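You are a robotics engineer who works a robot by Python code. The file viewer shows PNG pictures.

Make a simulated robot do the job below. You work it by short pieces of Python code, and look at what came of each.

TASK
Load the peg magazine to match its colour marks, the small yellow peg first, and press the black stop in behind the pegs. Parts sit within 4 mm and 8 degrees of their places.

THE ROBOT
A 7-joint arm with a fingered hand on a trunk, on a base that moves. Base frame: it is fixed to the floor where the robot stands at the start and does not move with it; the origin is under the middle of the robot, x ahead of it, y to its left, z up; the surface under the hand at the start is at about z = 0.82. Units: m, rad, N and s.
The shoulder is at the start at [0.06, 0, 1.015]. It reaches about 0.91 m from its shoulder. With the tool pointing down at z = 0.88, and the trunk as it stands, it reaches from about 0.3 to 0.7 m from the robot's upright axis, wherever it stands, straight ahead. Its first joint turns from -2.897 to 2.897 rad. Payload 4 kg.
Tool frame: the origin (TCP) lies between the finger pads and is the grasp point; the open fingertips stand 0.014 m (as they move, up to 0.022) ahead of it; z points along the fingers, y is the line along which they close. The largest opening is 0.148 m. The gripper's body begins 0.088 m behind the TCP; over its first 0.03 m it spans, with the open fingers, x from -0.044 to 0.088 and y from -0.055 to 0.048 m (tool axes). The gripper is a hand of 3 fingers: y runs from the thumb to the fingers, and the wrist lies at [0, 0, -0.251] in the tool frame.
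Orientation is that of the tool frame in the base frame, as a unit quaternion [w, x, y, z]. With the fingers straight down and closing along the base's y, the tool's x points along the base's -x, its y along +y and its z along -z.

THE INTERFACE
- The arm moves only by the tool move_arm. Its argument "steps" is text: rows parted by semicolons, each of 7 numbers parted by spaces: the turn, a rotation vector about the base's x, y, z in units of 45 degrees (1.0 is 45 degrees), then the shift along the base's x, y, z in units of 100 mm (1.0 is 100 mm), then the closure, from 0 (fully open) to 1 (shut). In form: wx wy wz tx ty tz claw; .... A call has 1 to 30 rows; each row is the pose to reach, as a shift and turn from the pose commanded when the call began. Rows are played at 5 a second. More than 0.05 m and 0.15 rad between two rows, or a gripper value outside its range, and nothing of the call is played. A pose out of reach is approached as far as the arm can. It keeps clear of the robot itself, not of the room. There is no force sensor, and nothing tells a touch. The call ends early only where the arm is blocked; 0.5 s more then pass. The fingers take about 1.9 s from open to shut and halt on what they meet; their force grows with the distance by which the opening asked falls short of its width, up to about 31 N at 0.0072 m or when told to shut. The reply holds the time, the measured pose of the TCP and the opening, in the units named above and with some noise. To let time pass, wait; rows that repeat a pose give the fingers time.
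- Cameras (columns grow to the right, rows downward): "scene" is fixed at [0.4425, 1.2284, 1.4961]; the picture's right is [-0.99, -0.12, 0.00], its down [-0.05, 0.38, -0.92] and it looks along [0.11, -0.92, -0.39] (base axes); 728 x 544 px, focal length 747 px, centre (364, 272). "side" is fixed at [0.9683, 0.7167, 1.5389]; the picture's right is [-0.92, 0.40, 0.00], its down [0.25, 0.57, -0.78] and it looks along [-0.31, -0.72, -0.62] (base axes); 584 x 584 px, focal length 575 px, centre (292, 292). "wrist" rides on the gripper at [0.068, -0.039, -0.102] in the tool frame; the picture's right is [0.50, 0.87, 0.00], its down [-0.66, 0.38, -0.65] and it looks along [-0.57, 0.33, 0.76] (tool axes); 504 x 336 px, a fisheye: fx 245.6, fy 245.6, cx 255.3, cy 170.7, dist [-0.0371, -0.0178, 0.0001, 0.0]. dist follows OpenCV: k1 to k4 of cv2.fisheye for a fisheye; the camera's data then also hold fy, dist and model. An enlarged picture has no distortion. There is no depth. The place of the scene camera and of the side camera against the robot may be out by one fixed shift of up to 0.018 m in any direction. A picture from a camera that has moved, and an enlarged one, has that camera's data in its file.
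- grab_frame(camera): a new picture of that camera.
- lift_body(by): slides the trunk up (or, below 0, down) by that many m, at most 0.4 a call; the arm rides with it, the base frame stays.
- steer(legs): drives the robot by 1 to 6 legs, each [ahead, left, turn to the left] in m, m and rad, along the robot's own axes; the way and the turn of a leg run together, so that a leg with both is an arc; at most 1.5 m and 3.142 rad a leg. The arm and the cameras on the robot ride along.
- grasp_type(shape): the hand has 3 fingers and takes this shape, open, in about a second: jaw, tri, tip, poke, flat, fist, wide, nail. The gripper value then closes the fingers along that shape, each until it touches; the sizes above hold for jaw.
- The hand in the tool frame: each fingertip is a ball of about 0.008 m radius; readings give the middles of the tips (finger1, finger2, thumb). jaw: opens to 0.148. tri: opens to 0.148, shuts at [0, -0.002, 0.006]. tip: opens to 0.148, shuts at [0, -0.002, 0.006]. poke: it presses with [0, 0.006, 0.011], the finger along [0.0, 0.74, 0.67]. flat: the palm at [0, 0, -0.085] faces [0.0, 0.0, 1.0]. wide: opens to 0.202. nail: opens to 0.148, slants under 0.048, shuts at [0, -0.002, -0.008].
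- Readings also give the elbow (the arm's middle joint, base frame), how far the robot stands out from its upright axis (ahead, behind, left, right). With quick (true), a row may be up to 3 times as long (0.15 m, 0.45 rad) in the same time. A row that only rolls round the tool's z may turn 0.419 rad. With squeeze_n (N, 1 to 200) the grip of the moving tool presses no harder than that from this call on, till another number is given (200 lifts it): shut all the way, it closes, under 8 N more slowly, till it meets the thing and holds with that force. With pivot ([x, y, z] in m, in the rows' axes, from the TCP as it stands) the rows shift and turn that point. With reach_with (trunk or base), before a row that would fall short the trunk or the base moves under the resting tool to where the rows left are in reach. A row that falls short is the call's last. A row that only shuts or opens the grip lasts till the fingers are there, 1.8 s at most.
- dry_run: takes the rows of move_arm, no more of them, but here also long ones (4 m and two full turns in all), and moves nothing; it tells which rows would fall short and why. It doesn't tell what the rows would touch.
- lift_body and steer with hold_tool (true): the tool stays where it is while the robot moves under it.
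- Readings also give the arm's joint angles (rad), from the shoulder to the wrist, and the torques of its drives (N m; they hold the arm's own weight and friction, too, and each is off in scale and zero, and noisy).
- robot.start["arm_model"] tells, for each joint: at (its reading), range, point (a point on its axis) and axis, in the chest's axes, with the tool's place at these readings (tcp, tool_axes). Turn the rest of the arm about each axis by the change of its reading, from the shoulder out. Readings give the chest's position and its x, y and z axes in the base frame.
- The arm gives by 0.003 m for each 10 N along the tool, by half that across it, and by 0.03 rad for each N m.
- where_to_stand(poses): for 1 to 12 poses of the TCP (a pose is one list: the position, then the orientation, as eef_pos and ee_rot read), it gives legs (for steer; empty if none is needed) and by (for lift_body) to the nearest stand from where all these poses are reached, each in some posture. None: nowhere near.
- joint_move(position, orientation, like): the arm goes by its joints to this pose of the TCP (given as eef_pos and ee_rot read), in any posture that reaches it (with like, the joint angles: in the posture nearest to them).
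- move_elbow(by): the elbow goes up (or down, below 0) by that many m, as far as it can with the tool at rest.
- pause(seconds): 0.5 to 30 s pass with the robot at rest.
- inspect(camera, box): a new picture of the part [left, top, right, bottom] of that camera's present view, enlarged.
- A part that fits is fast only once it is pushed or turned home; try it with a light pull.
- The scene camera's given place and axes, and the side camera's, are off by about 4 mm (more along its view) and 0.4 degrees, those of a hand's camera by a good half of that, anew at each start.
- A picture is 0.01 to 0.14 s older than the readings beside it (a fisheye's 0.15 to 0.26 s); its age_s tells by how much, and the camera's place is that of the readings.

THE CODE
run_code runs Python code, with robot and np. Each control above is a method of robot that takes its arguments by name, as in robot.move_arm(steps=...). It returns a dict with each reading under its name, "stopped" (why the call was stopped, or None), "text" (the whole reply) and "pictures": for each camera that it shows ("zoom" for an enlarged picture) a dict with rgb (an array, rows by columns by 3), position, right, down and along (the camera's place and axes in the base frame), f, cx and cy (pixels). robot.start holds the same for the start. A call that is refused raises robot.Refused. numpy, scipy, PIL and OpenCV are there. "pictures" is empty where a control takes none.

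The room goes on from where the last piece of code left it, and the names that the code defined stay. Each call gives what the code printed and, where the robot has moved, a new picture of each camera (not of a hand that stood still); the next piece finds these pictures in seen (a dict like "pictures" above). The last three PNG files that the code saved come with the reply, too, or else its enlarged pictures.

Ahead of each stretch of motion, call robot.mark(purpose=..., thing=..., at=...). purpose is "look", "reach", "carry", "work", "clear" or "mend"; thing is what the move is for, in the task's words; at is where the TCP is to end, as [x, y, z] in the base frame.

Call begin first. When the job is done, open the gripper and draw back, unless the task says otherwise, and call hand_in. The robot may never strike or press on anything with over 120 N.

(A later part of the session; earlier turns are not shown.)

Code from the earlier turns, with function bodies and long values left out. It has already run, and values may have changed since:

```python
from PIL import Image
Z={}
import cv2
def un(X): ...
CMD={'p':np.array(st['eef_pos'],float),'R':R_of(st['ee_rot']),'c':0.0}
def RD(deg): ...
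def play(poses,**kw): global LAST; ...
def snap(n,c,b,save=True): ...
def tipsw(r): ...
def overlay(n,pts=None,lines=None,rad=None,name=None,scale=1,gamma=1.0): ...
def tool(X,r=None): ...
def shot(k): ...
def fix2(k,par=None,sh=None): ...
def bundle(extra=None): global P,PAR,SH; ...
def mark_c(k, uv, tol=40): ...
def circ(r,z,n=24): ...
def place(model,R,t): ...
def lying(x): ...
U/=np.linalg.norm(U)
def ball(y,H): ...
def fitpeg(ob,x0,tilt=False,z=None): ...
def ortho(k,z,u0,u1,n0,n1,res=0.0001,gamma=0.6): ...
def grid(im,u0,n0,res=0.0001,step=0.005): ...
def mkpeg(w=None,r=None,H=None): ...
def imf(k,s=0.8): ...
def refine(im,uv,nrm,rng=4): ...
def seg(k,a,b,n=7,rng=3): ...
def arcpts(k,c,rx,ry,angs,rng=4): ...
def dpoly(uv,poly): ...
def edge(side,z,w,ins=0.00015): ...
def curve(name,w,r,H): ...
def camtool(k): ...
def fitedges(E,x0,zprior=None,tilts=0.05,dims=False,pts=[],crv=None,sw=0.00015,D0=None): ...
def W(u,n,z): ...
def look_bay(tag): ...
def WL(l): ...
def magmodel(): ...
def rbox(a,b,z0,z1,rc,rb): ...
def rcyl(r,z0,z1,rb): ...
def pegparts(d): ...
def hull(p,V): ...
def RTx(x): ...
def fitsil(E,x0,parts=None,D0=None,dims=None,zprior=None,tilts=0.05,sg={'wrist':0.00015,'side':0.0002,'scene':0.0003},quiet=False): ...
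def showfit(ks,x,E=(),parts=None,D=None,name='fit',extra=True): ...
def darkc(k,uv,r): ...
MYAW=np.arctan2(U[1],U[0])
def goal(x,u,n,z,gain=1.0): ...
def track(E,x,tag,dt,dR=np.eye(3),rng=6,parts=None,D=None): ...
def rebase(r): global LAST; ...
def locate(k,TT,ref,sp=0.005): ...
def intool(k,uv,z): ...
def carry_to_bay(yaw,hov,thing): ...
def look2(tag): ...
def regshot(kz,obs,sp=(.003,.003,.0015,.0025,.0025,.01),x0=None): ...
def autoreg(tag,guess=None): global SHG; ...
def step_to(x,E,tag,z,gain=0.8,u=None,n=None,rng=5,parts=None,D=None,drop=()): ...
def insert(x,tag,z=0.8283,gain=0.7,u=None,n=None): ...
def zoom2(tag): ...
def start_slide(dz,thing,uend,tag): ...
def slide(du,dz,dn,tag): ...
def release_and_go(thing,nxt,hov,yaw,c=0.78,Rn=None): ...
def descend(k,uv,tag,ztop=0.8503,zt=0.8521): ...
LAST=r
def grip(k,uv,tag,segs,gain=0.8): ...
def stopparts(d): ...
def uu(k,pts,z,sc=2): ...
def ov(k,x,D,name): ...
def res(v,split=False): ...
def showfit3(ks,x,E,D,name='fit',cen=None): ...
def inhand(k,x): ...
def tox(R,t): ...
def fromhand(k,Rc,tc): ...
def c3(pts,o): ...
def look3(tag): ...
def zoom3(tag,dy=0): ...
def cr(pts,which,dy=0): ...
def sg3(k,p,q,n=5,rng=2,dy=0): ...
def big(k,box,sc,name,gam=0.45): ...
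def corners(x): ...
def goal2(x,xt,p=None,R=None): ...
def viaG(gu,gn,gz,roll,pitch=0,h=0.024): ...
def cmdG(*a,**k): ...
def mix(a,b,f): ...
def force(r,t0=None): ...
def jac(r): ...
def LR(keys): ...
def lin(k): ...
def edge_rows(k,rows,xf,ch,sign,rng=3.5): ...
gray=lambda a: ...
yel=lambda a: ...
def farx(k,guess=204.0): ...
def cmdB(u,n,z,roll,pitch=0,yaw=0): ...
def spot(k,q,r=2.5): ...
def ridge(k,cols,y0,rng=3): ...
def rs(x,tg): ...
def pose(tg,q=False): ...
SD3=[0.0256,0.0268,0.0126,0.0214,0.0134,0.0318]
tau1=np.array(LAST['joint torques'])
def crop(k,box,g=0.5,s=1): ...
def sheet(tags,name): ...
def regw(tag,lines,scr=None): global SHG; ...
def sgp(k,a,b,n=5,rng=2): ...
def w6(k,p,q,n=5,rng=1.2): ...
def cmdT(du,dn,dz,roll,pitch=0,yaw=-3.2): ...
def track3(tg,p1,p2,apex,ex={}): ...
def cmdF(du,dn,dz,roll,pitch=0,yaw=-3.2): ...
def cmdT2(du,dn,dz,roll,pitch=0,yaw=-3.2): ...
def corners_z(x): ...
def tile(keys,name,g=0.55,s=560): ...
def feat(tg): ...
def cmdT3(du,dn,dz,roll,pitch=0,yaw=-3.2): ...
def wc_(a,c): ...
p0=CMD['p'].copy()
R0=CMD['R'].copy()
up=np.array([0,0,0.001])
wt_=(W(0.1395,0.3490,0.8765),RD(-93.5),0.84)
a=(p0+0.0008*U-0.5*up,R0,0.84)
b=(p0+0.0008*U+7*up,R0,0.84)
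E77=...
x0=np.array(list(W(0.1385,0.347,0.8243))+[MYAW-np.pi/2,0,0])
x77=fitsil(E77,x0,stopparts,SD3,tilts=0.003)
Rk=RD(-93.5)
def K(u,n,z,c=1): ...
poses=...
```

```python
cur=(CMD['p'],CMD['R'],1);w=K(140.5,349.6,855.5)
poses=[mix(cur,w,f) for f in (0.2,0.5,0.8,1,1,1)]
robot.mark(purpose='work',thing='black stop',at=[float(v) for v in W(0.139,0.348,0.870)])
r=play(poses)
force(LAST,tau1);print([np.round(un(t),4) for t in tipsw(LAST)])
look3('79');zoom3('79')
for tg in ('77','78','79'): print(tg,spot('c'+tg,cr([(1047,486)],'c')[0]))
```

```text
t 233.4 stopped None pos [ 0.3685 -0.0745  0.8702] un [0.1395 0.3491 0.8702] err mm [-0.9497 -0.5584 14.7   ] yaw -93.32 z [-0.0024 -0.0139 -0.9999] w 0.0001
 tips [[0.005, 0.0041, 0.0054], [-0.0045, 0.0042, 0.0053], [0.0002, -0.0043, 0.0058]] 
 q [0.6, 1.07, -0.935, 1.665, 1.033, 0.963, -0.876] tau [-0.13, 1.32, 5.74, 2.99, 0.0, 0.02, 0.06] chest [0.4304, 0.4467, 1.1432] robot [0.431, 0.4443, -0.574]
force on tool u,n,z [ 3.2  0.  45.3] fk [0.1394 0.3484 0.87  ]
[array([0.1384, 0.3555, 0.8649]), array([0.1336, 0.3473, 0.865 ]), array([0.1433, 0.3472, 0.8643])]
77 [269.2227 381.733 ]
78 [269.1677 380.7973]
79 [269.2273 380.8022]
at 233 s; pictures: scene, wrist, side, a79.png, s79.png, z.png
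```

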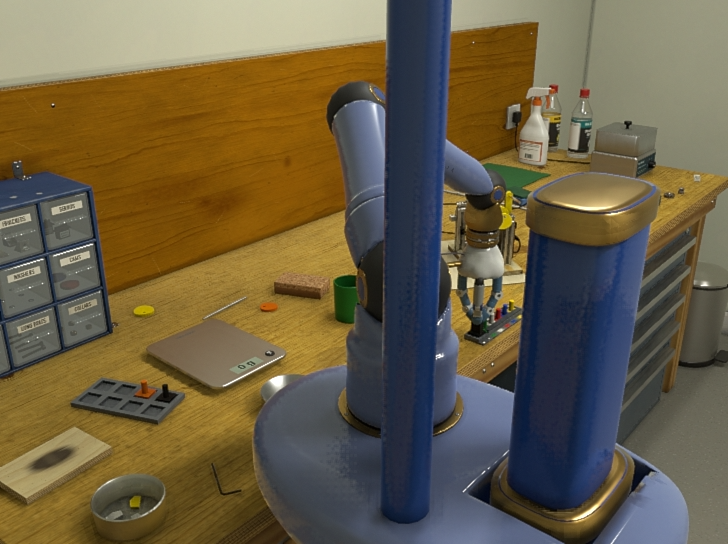

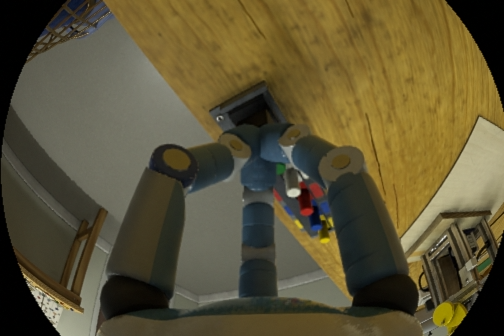

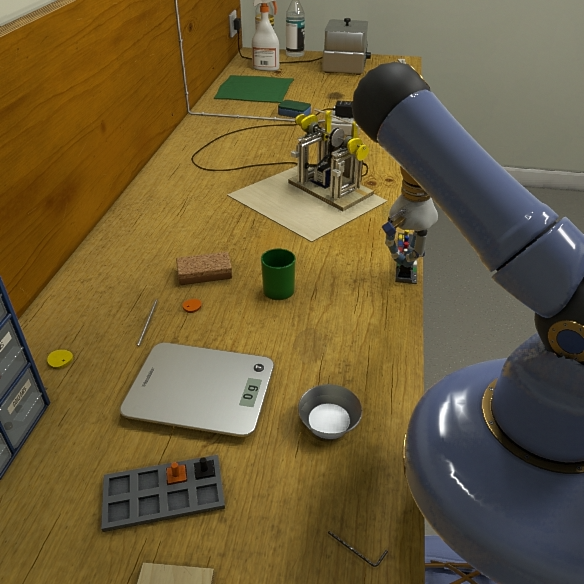

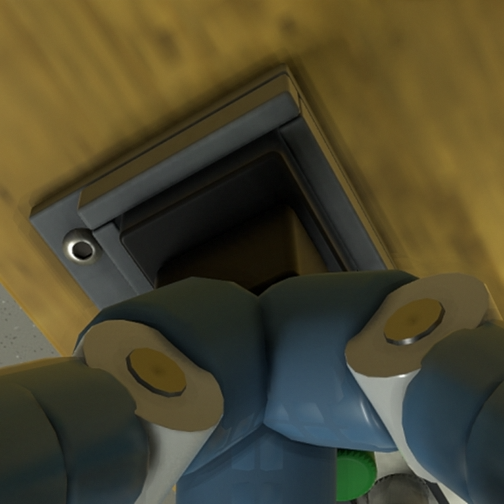

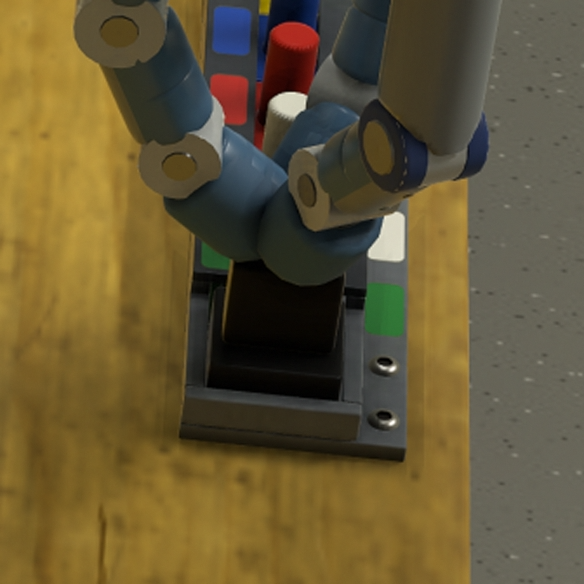

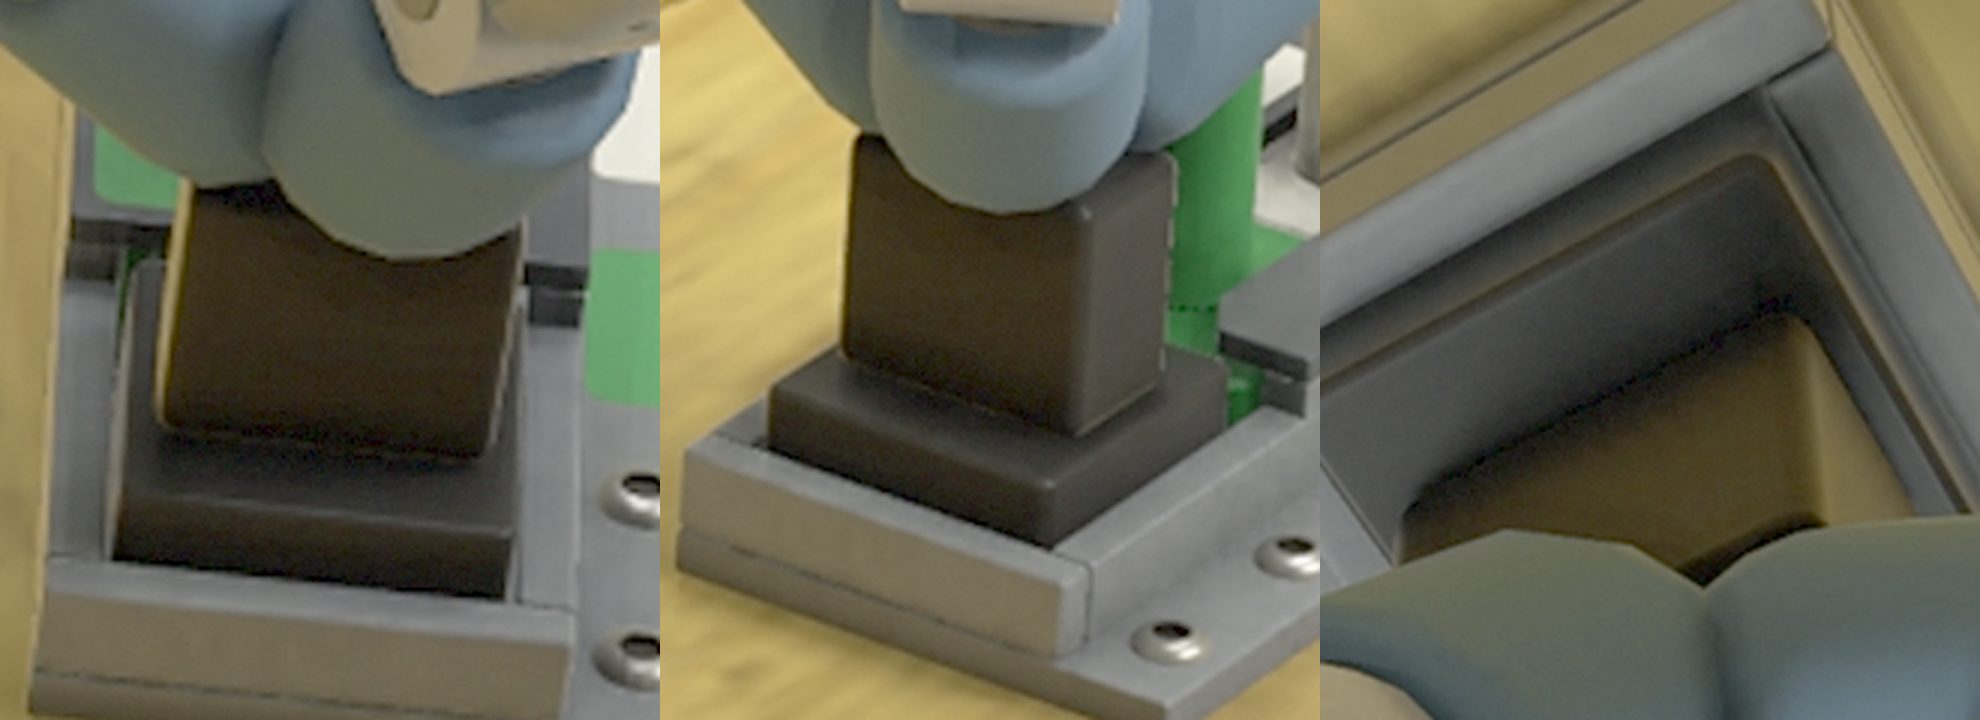

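```python
cur=(CMD['p'],CMD['R'],1);w1=K(138.3,348.2,872.0);w=K(134.8,348.2,872.0)
poses=[mix(cur,w1,0.4),mix(cur,w1,0.85),w1,mix(w1,w,0.5),w,w]
robot.mark(purpose='work',thing='black stop',at=[float(v) for v in W(0.137,0.348,0.8715)])
r=play(poses)
force(LAST,tau1);print([np.round(un(t),4) for t in tipsw(LAST)])
look3('80');zoom3('80')
for tg in ('79','80'): print(tg,spot('c'+tg,cr([(1050,484)],'c')[0]))
```

```text
t 234.7 stopped None pos [ 0.3648 -0.0767  0.8721] un [0.1356 0.3472 0.8721] err mm [-0.3562  1.2436  0.1   ] yaw -93.09 z [-0.0042 -0.0079 -1.    ] w 0.0001
 tips [[0.005, 0.0044, 0.0066], [-0.0045, 0.0042, 0.0053], [0.0002, -0.0043, 0.0058]] 
 q [0.6, 1.082, -0.953, 1.651, 1.038, 0.986, -0.88] tau [-0.23, -15.75, -4.33, -3.36, 0.24, -0.11, 0.0] chest [0.431, 0.4445, 1.1443] robot [0.431, 0.4444, -0.574]
force on tool u,n,z [ 2.3 -0.3  3.8] fk [0.1359 0.3479 0.8717]
[array([0.1343, 0.3538, 0.8655]), array([0.1297, 0.3454, 0.8669]), array([0.1394, 0.3452, 0.8663])]
79 [269.2265 380.8005]
80 [269.1109 380.7637]
at 235 s; pictures: scene, wrist, side, a80.png, s80.png, z.png
```

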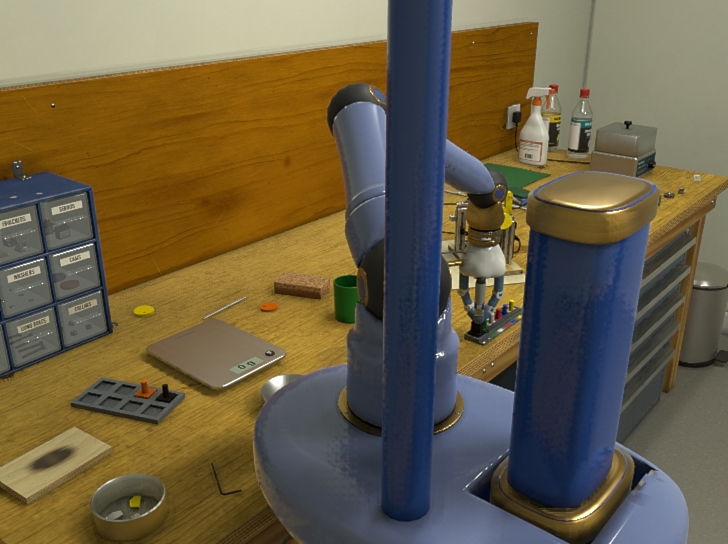

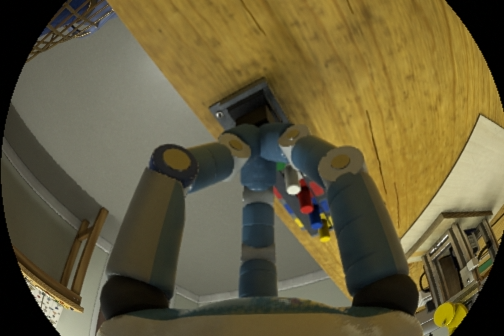

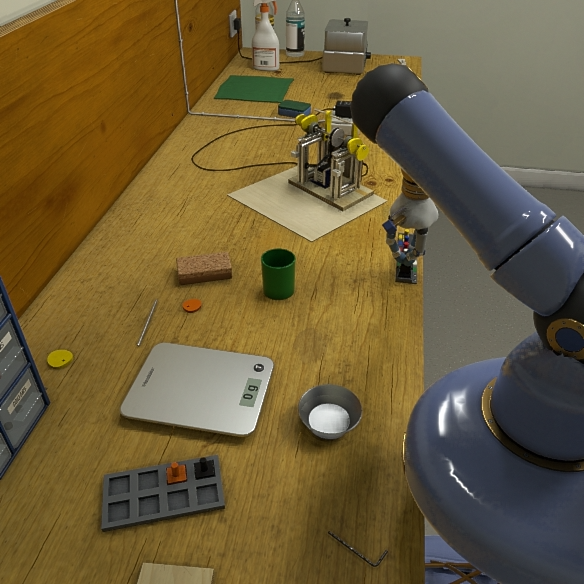

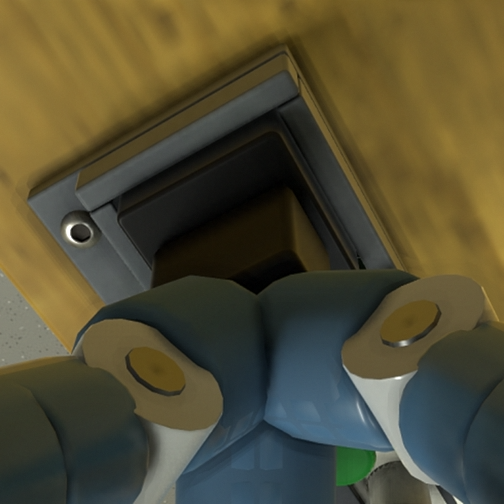

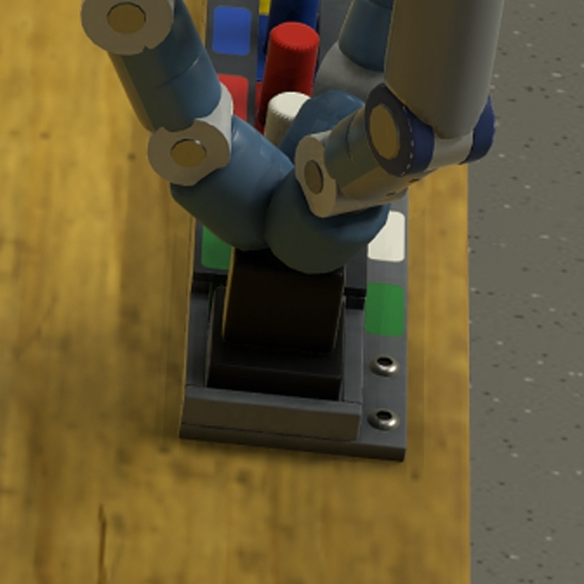

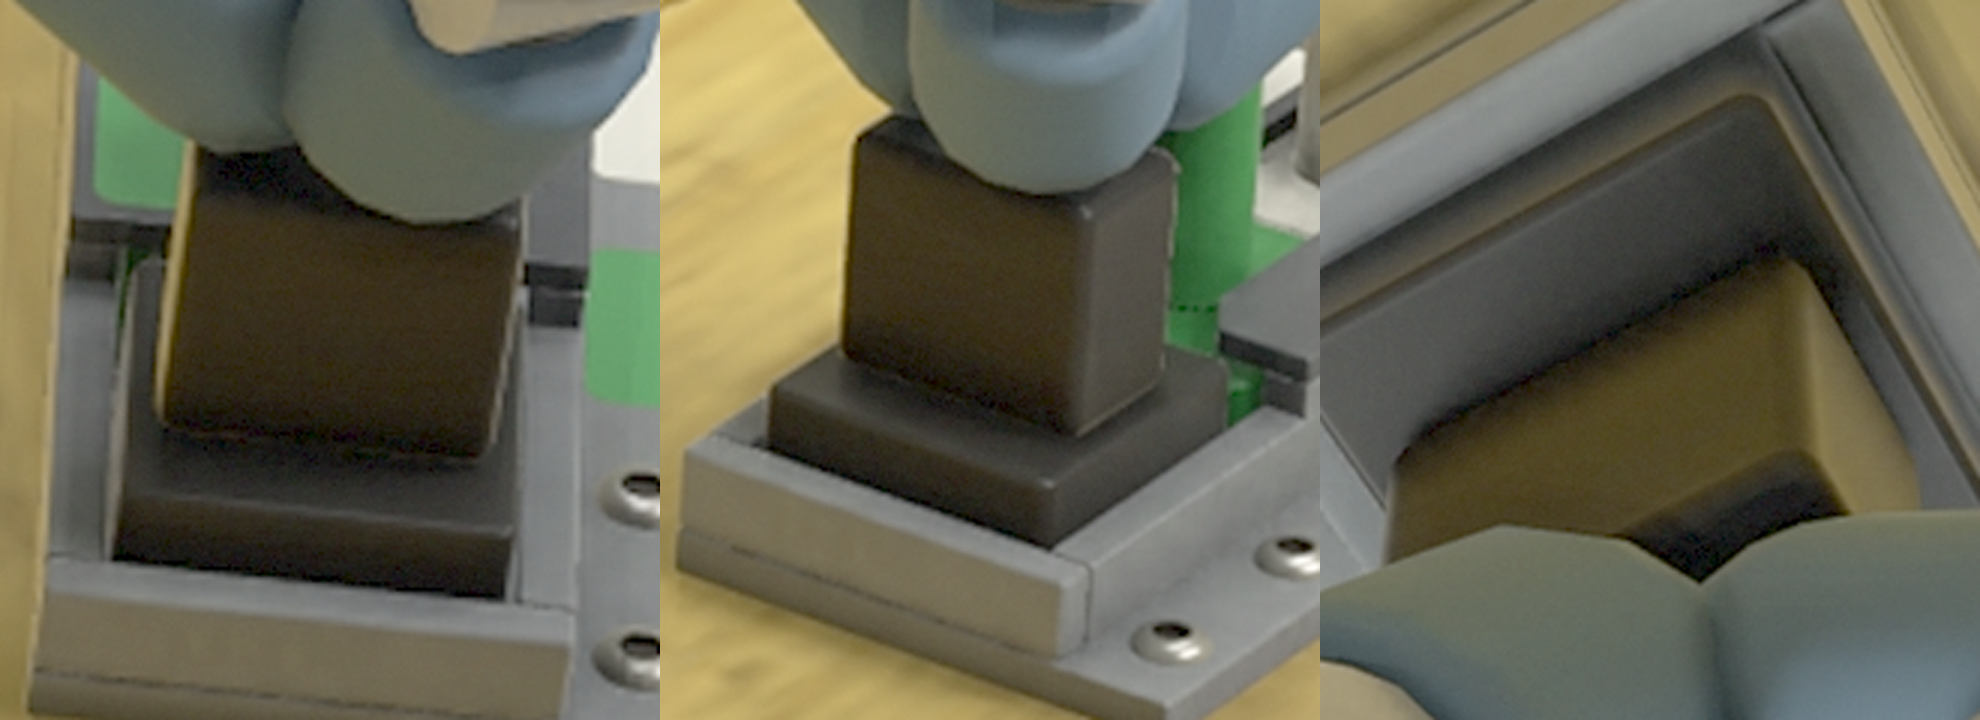

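```python
poses=[K(136.5,348.6,875.5),K(138.5,349.5,877,0.92),K(139.6,350.2,876,0.845),K(139.8,350.3,872,0.845),K(139.8,350.3,866,0.845),K(139.8,350.3,861,0.845),K(139.8,350.3,859,0.845),K(139.8,350.3,859,0.845)]
robot.mark(purpose='reach',thing='black stop',at=[float(v) for v in poses[-1][0]])
r=play(poses)
force(LAST,tau1);print([np.round(un(t),4) for t in tipsw(LAST)])
look3('81');zoom3('81');print(spot('c81',cr([(1050,484)],'c')[0]))
```

```text
t 236.4 stopped None pos [ 0.3709 -0.0736  0.8571] un [0.1416 0.3506 0.8571] err mm [ 1.2481  1.3107 -1.9   ] yaw -93.09 z [-0.0042 -0.0079 -1.    ] w 0.0221
 tips [[0.0166, 0.0104, 0.006], [-0.0172, 0.009, 0.0065], [0.001, -0.0193, 0.0057]] 
 q [0.599, 1.098, -0.927, 1.665, 1.058, 0.953, -0.887] tau [-0.47, -17.51, -4.7, -2.92, 0.02, 0.02, -0.03] chest [0.4309, 0.4445, 1.1442] robot [0.431, 0.4444, -0.574]
force on tool u,n,z [-0.3  0.  -1.1] fk [0.1412 0.3505 0.8563]
[array([0.1409, 0.3702, 0.8511]), array([0.1251, 0.3403, 0.8507]), array([0.1587, 0.3418, 0.8512])]
[269.2698 380.8015]
at 236 s; pictures: scene, wrist, side, a81.png, s81.png, z.png
```

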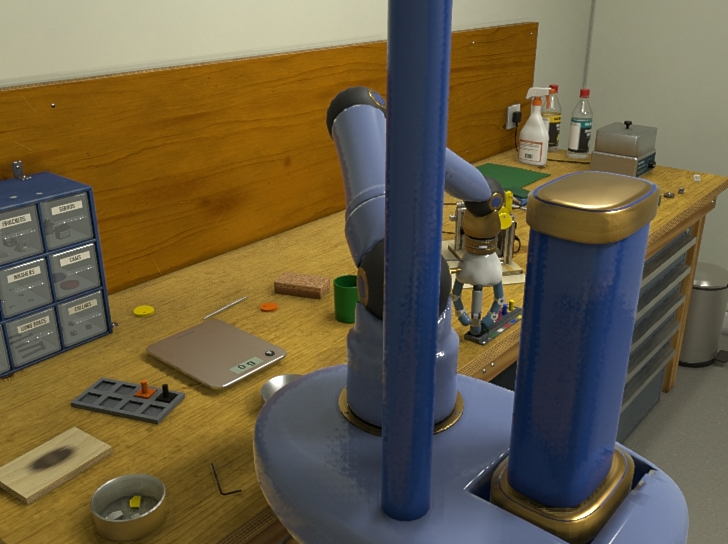

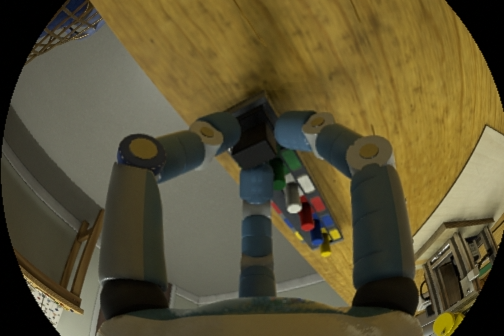

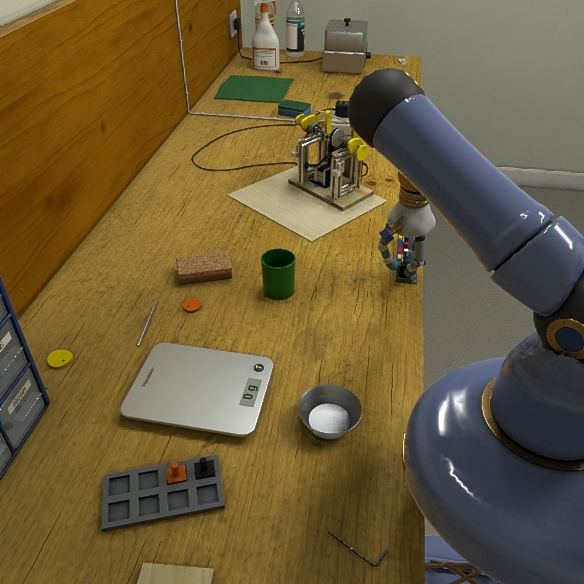

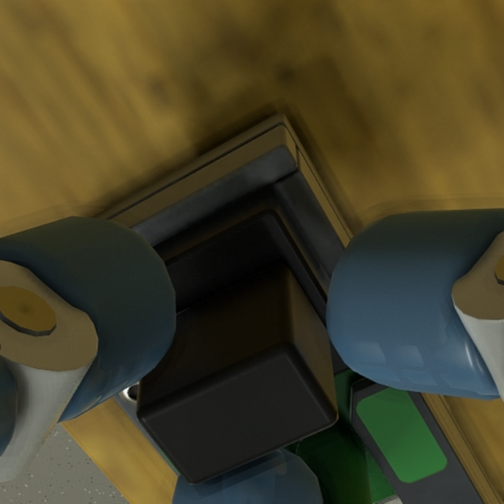

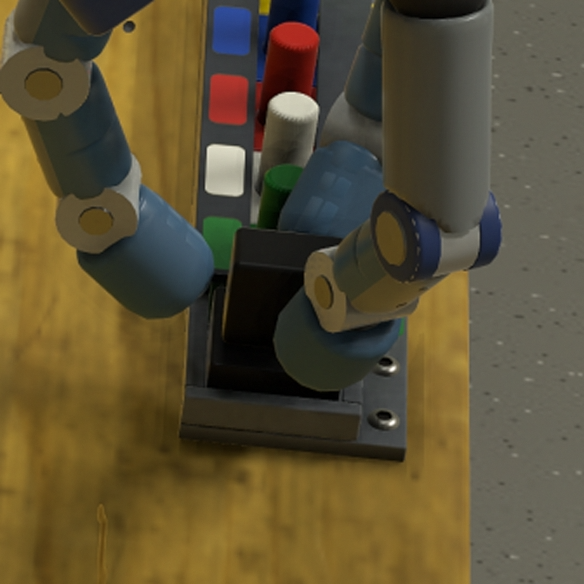

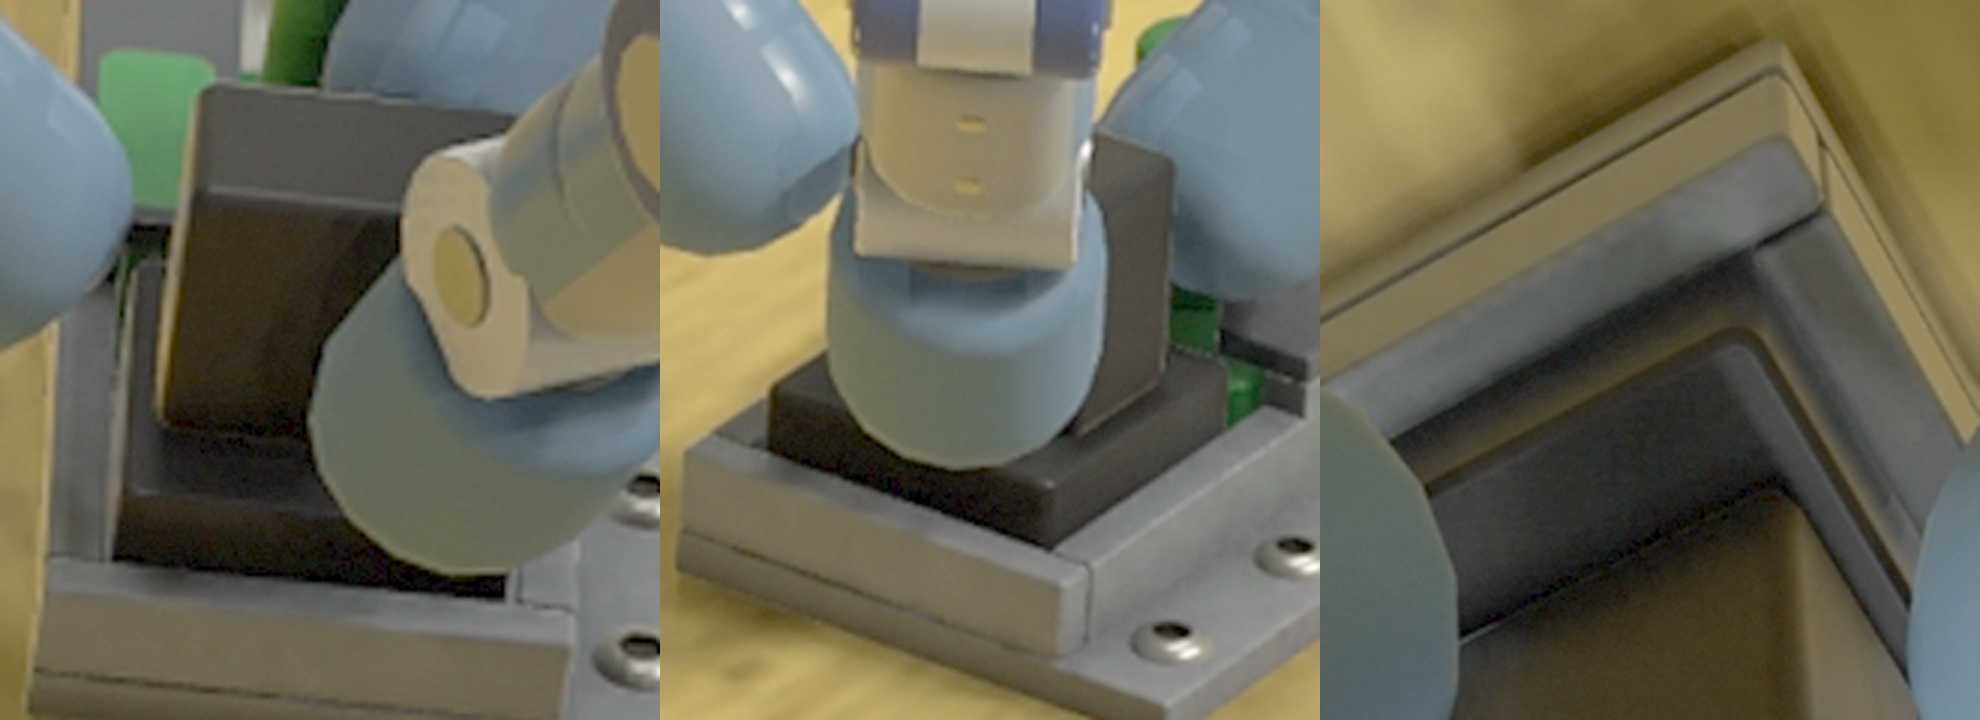

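```python
poses=[K(138.8,350.0,859,0.9),K(138.6,350.0,859,1),K(138.6,350.0,859,1),K(138.6,350.0,859,1),K(138.6,350.0,860.5,1),K(138.6,350.0,862.3,1),K(138.6,350.0,862.3,1)]
robot.mark(purpose='work',thing='black stop',at=[float(v) for v in poses[-1][0]])
r=play(poses,squeeze_n=8)
force(LAST,tau1);print([np.round(un(t),4) for t in tipsw(LAST)])
look3('82');zoom3('82');print(spot('c82',cr([(1050,484)],'c')[0]))
```

```text
t 238.1 stopped None pos [ 0.3692 -0.0738  0.8602] un [0.1405 0.3493 0.8602] err mm [ 0.4564  1.9503 -2.1   ] yaw -93.09 z [-0.0022 -0.0079 -1.    ] w 0.0151
 tips [[0.0121, 0.0071, 0.0056], [-0.0124, 0.0082, 0.0061], [0.0005, -0.0151, 0.0056]] 
 q [0.6, 1.091, -0.93, 1.665, 1.052, 0.956, -0.887] tau [-0.02, -16.92, -4.91, -3.01, -0.09, 0.04, 0.0] chest [0.431, 0.4445, 1.1443] robot [0.431, 0.4444, -0.574]
force on tool u,n,z [0.6 0.6 0.1] fk [0.1402 0.3498 0.8599]
[array([0.1404, 0.3634, 0.8546]), array([0.1271, 0.3427, 0.8542]), array([0.1537, 0.3422, 0.8545])]
[275.8262 382.0516]
at 238 s; pictures: scene, wrist, side, a82.png, s82.png, z.png
```

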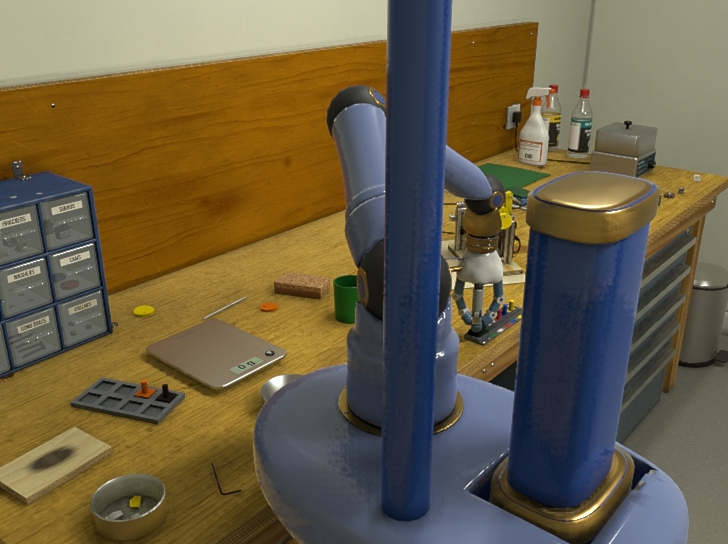

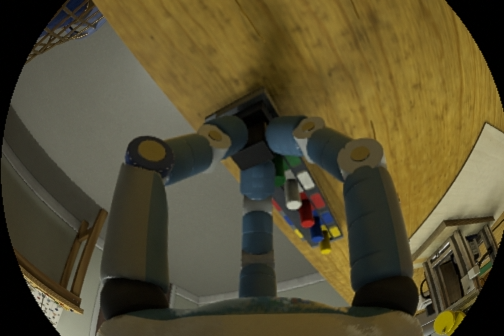

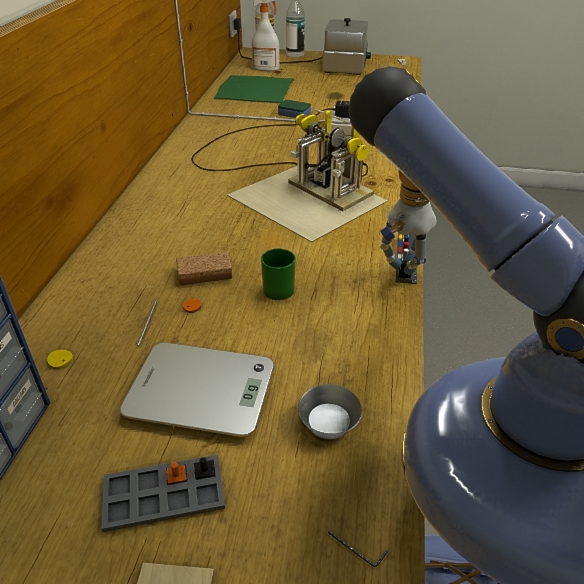

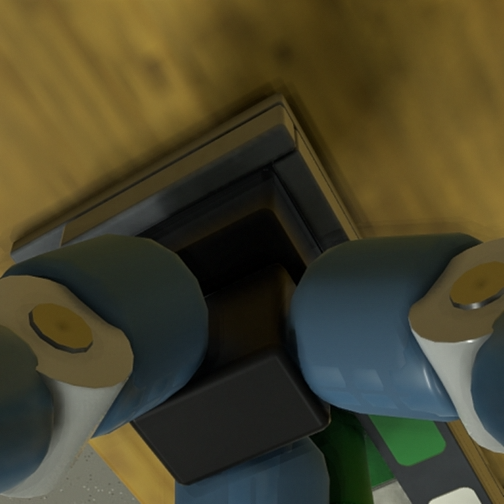

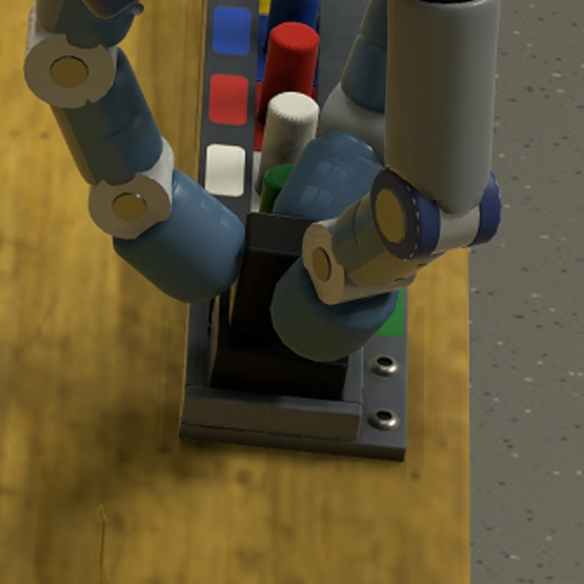

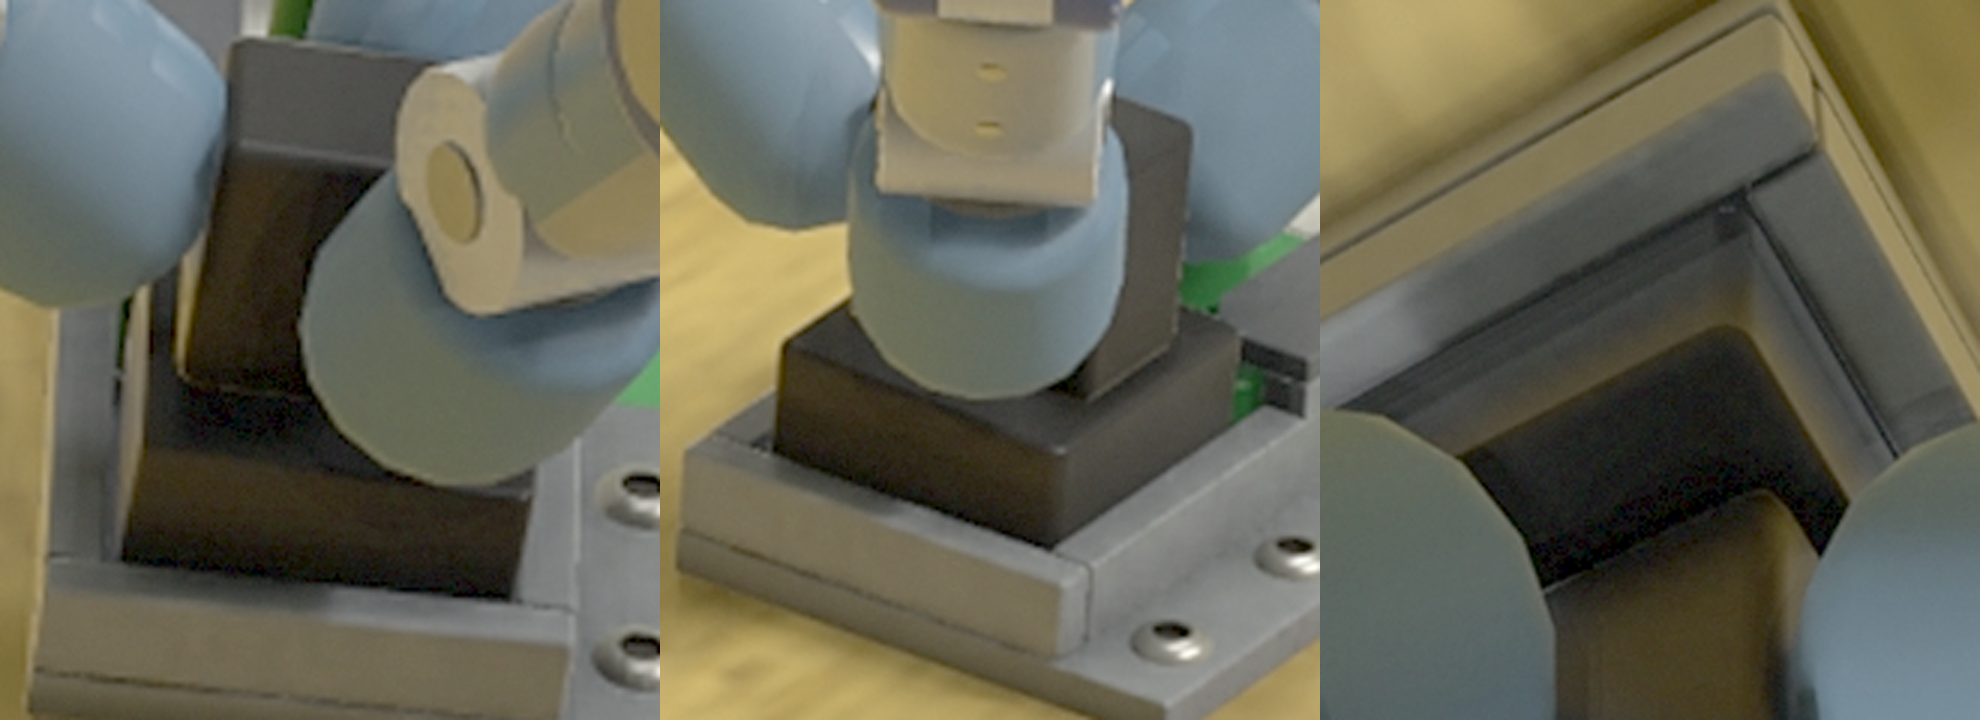

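```python
ims=[]
for k in ('a46','a51','a64','a66','a67','a72'):
    a=big(k,(90,130,310,300),3,None,0.5).copy();cv2.putText(a,k,(4,20),0,0.7,(255,0,0),2);ims.append(a)
Image.fromarray(np.vstack([np.hstack(ims[:3]),np.hstack(ims[3:])])).save('wr.png')
ims=[]
for k in ('s23','s24','s25','s26','s27','s28'):
    if k in Z: ims.append(crop(k,(150,150,430,470),0.5,1))
ims2=[crop(k,(110,80,390,400),0.5,1) for k in ('a23','a24','a25','a26','a27','a28') if k in Z]
Image.fromarray(np.vstack([np.hstack(ims),np.hstack(ims2)])).save('gp.png')
```

```text
at 238 s; pictures: wr.png, gp.png
```

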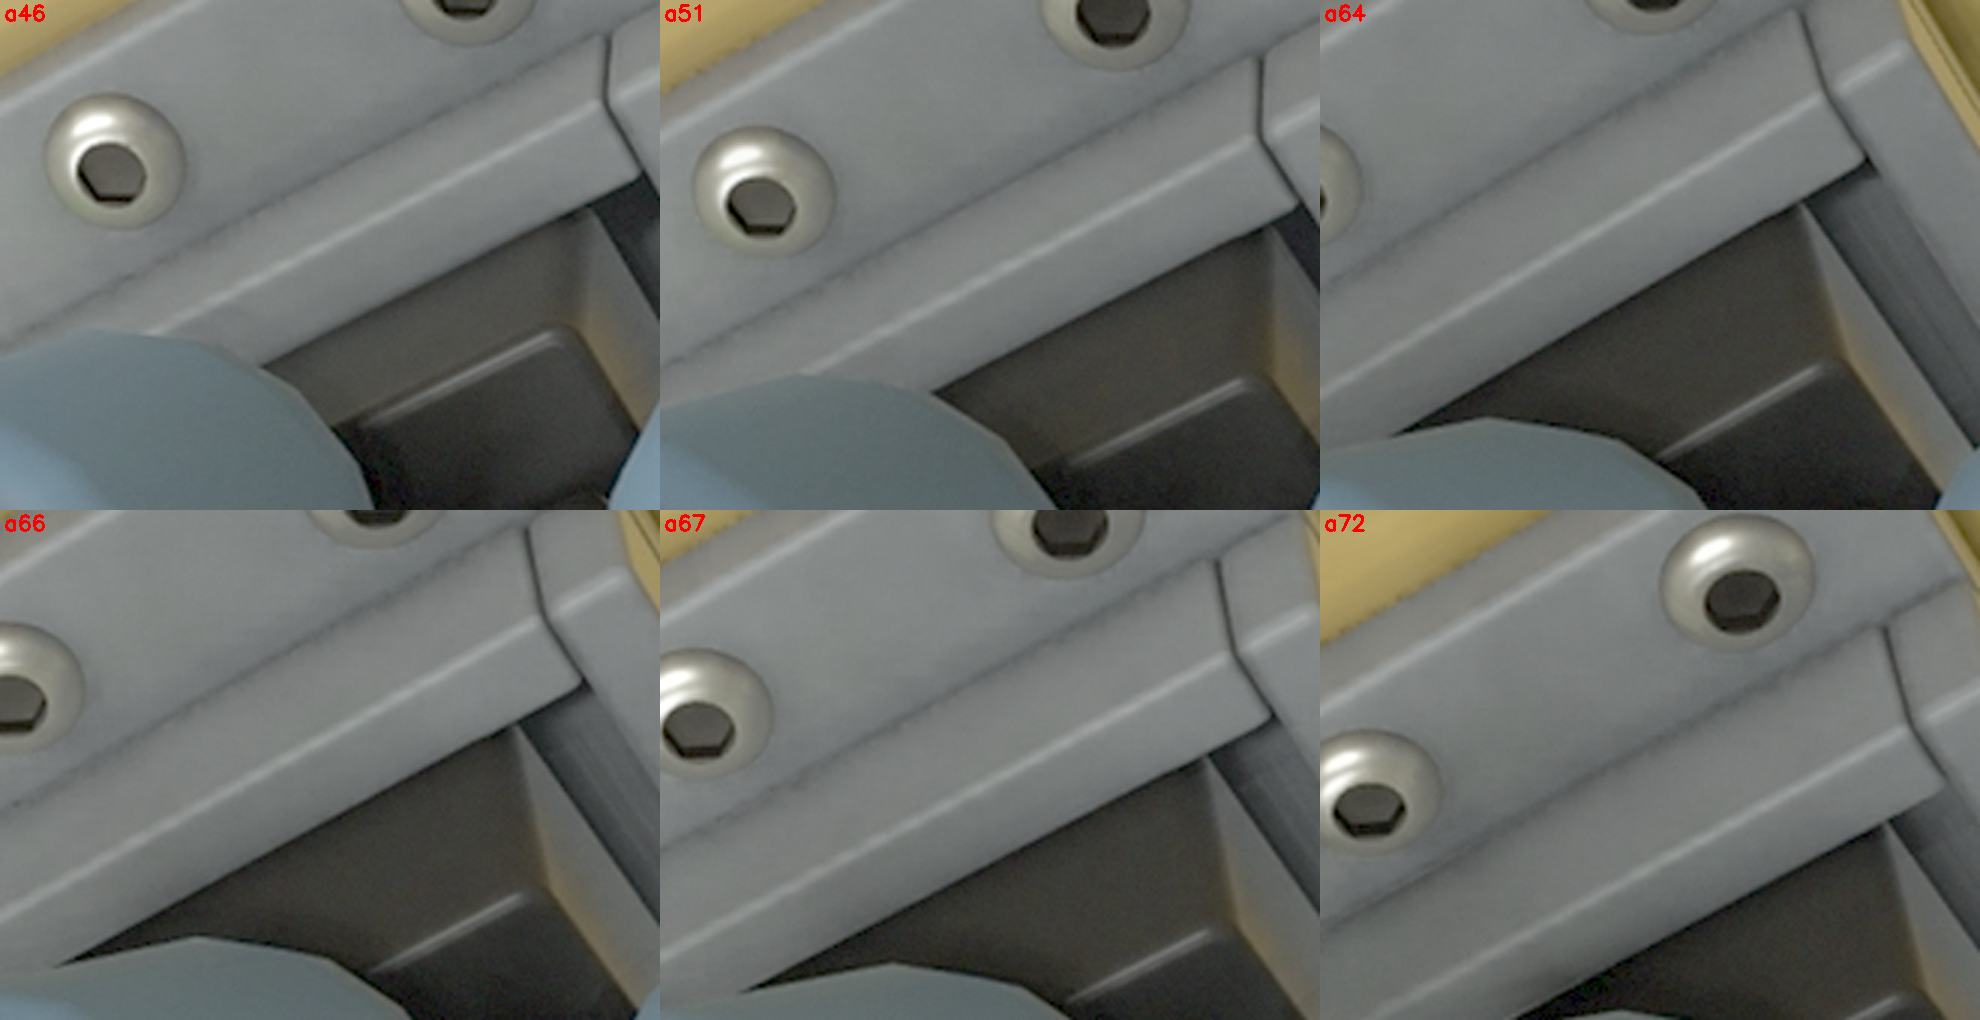

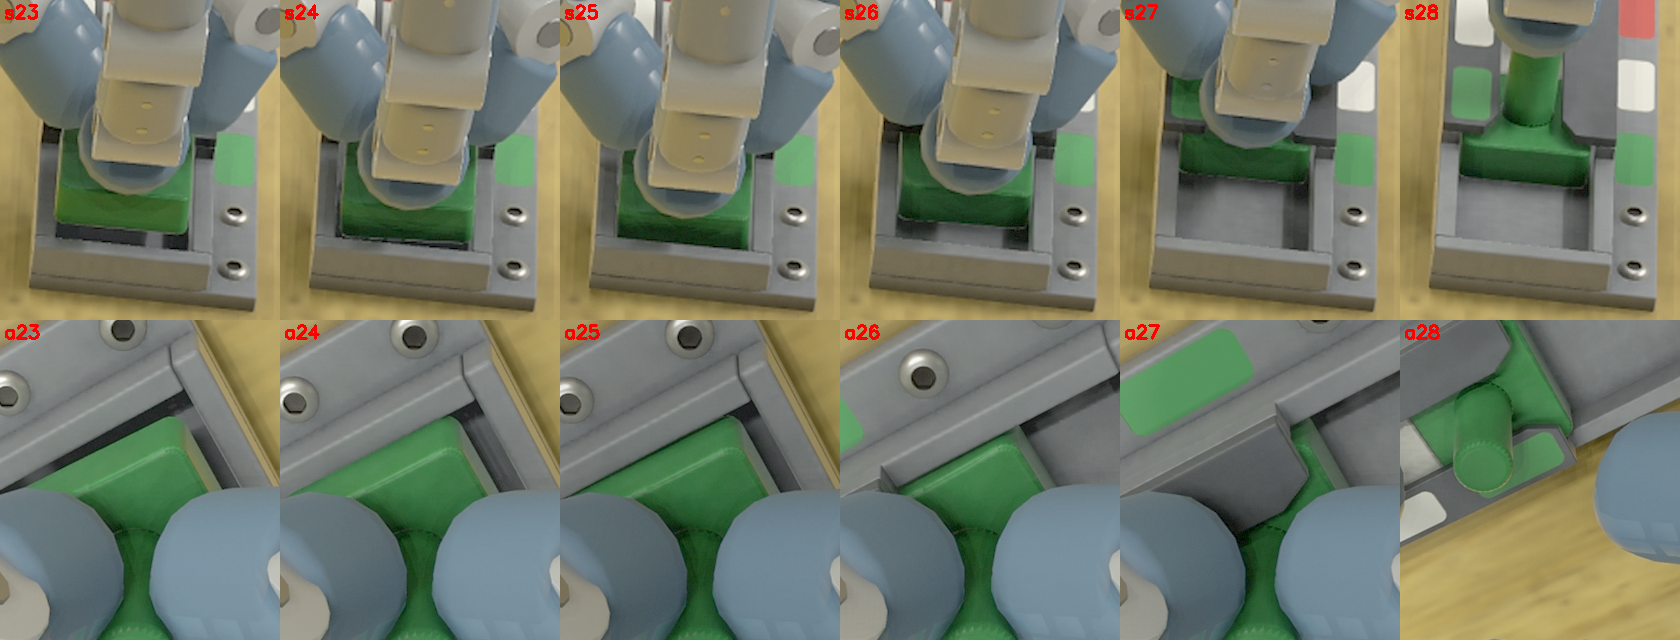

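```python
from PIL import Image
r=robot.grab_frame(camera='wrist'); Image.fromarray(r['pictures']['wrist']['rgb']).resize((1008,672),Image.LANCZOS).save('/tmp/w_now.png')
r=robot.inspect(camera='side',box=[362,195,452,295]); Image.fromarray(r['pictures']['zoom']['rgb']).save('/tmp/s_now.png')
r=robot.inspect(camera='scene',box=[445,270,545,360]); Image.fromarray(r['pictures']['zoom']['rgb']).save('/tmp/c_now.png')
print(r['text'])
import os
print(os.getcwd()); print(sorted(os.listdir('.'))[:400]); print(sorted(os.listdir('/tmp'))[:400])
```

```text
6.04 times; it has an f, cx and cy of its own
/workdir/runs/start0
['.link', '.mark', '.new', '.shown', 'A.png', 'B.png', 'C.png', 'C2.png', 'D2.png', 'L.png', 'R.png', 'T1.png', 'T2.png', 'T3.png', 'a1.png', 'a10.png', 'a11.png', 'a12.png', 'a13.png', 'a14.png', 'a15.png', 'a16.png', 'a17.png', 'a18.png', 'a19.png', 'a2.png', 'a20.png', 'a21.png', 'a22.png', 'a23.png', 'a24.png', 'a25.png', 'a26.png', 'a27.png', 'a28.png', 'a29.png', 'a3.png', 'a30.png', 'a31.png', 'a32.png', 'a33.png', 'a34.png', 'a35.png', 'a36.png', 'a37.png', 'a38.png', 'a39.png', 'a4.png', 'a40.png', 'a41.png', 'a42.png', 'a43.png', 'a44.png', 'a45.png', 'a46.png', 'a47.png', 'a48.png', 'a49.png', 'a5.png', 'a50.png', 'a51.png', 'a52.png', 'a53.png', 'a54.png', 'a55.png', 'a56.png', 'a57.png', 'a58.png', 'a59.png', 'a6.png', 'a60.png', 'a61.png', 'a62.png', 'a63.png', 'a64.png', 'a65.png', 'a66.png', 'a67.png', 'a68.png', 'a69.png', 'a7.png', 'a70.png', 'a71.png', 'a72.png', 'a73.png', 'a74.png', 'a75.png', 'a76.png', 'a77.png', 'a78.png', 'a79.png', 'a8.png', 'a80.png', 'a81.png', 'a82.png', 'a9.png', 'all77.png', 'all77c.png', 'b28.png', 'base.png', 'bases.png', 'basew.png', 'c1.png', 'c2.png', 'c29.png', 'c3.png', 'c4.png', 'c5.png', 'cab_c.png', 'cab_s.png',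 'ch.png', 'ch2.png', 'd33.png', 'fit.png', 'floor.png', 'g1.png', 'g2.png', 'g3.png', 'ga29.png', 'gc29.png', 'gp.png', 'gs29.png', 'h1.png', 'h10.png', 'h11.png', 'h12.png', 'h13.png', 'h14.png', 'h15.png', 'h16.png', 'h17.png', 'h18.png', 'h19.png', 'h2.png', 'h20.png', 'h21.png', 'h22.png', 'h23.png', 'h24.png', 'h25.png', 'h26.png', 'h3.png', 'h4.png', 'h5.png', 'h6.png', 'h7.png', 'h8.png', 'h9.png', 'hc_s.png', 'k1.png', 'k2.png', 'k3.png', 'kc1.png', 'kc2.png', 'kc3.png', 'ks1.png', 'ks2.png', 'ks3.png', 'm28.png', 'mach.png', 'mach2.png', 'mag.png', 'mag2.png', 'magw.png', 'ms.png', 'now.json', 'o.png', 'p69.png', 'pg.png', 'pics', 'printed.txt', 'raw.png', 's1.png', 's10.png', 's11.png', 's12.png', 's13.png', 's14.png', 's15.png', 's16.png', 's17.png', 's18.png', 's19.png', 's2.png', 's20.png', 's21.png', 's22.png', 's23.png', 's24.png', 's25.png', 's26.png', 's27.png', 's28.png', 's29.png', 's3.png', 's30.png', 's31.png', 's32.png', 's33.png', 's34.png', 's35.png', 's36.png', 's37.png', 's38.png', 's39.png', 's4.png', 's40.png', 's41.png', 's42.png', 's43.png', 's44.png', 's45.png', 's46.png', 's47.png', 's48.png', 's49.png', 's5.png', 's50.png', 's51.png', 's52.png', 's53.png', 's54.png', 's55.png', 's56.png', 's57.png', 's58.png', 's59.png', 's6.png', 's60.png', 's61.png', 's62.png', 's63.png', 's64.png', 's65.png', 's66.png', 's67.png', 's68.png', 's69.png', 's7.png', 's70.png', 's71.png', 's72.png', 's73.png', 's74.png', 's75.png', 's76.png', 's77.png', 's78.png', 's79.png', 's8.png', 's80.png', 's81.png', 's82.png', 's9.png', 's_wrist.png', 'sc.png', 'sd.png', 'shelf.png', 'side.png', 'st1.png', 'st2.png', 'stop.png', 'stop2.png', 'stw.png', 'sz.png', 't1.png', 't10.png', 't11.png', 't12.png', 't13.png', 't14.png', 't15.png', 't2.png', 't3.png', 't4.png',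 't5.png', 't57.png', 't57b.png', 't6.png', 't7.png', 't8.png', 't9.png', 'tc1.png', 'tc12.png', 'tc15.png', 'tc2.png', 'tc3.png', 'tc7.png', 'tc8.png', 'tc9.png', 'tin.png', 'tr.png', 'tray.png', 'tray2.png', 'tray2z.png', 'trayz.png', 'ts1.png', 'under.png', 'w10z.png', 'w11z.png', 'w12z.png', 'w13z.png', 'w14z.png', 'w15z.png', 'w16z.png', 'w1z.png', 'w2z.png', 'w3z.png', 'w4.png', 'w44.png', 'w4z.png', 'w57.png', 'w5z.png', 'w6z.png', 'w7z.png', 'w8z.png', 'wa.png', 'wr.png', 'wunder.png', 'yel.png', 'yel2.png', 'yelw.png', 'z.png']
['c_now.png', 's_now.png', 'w_now.png']
at 238 s; pictures: w_now.png, s_now.png, c_now.png
```

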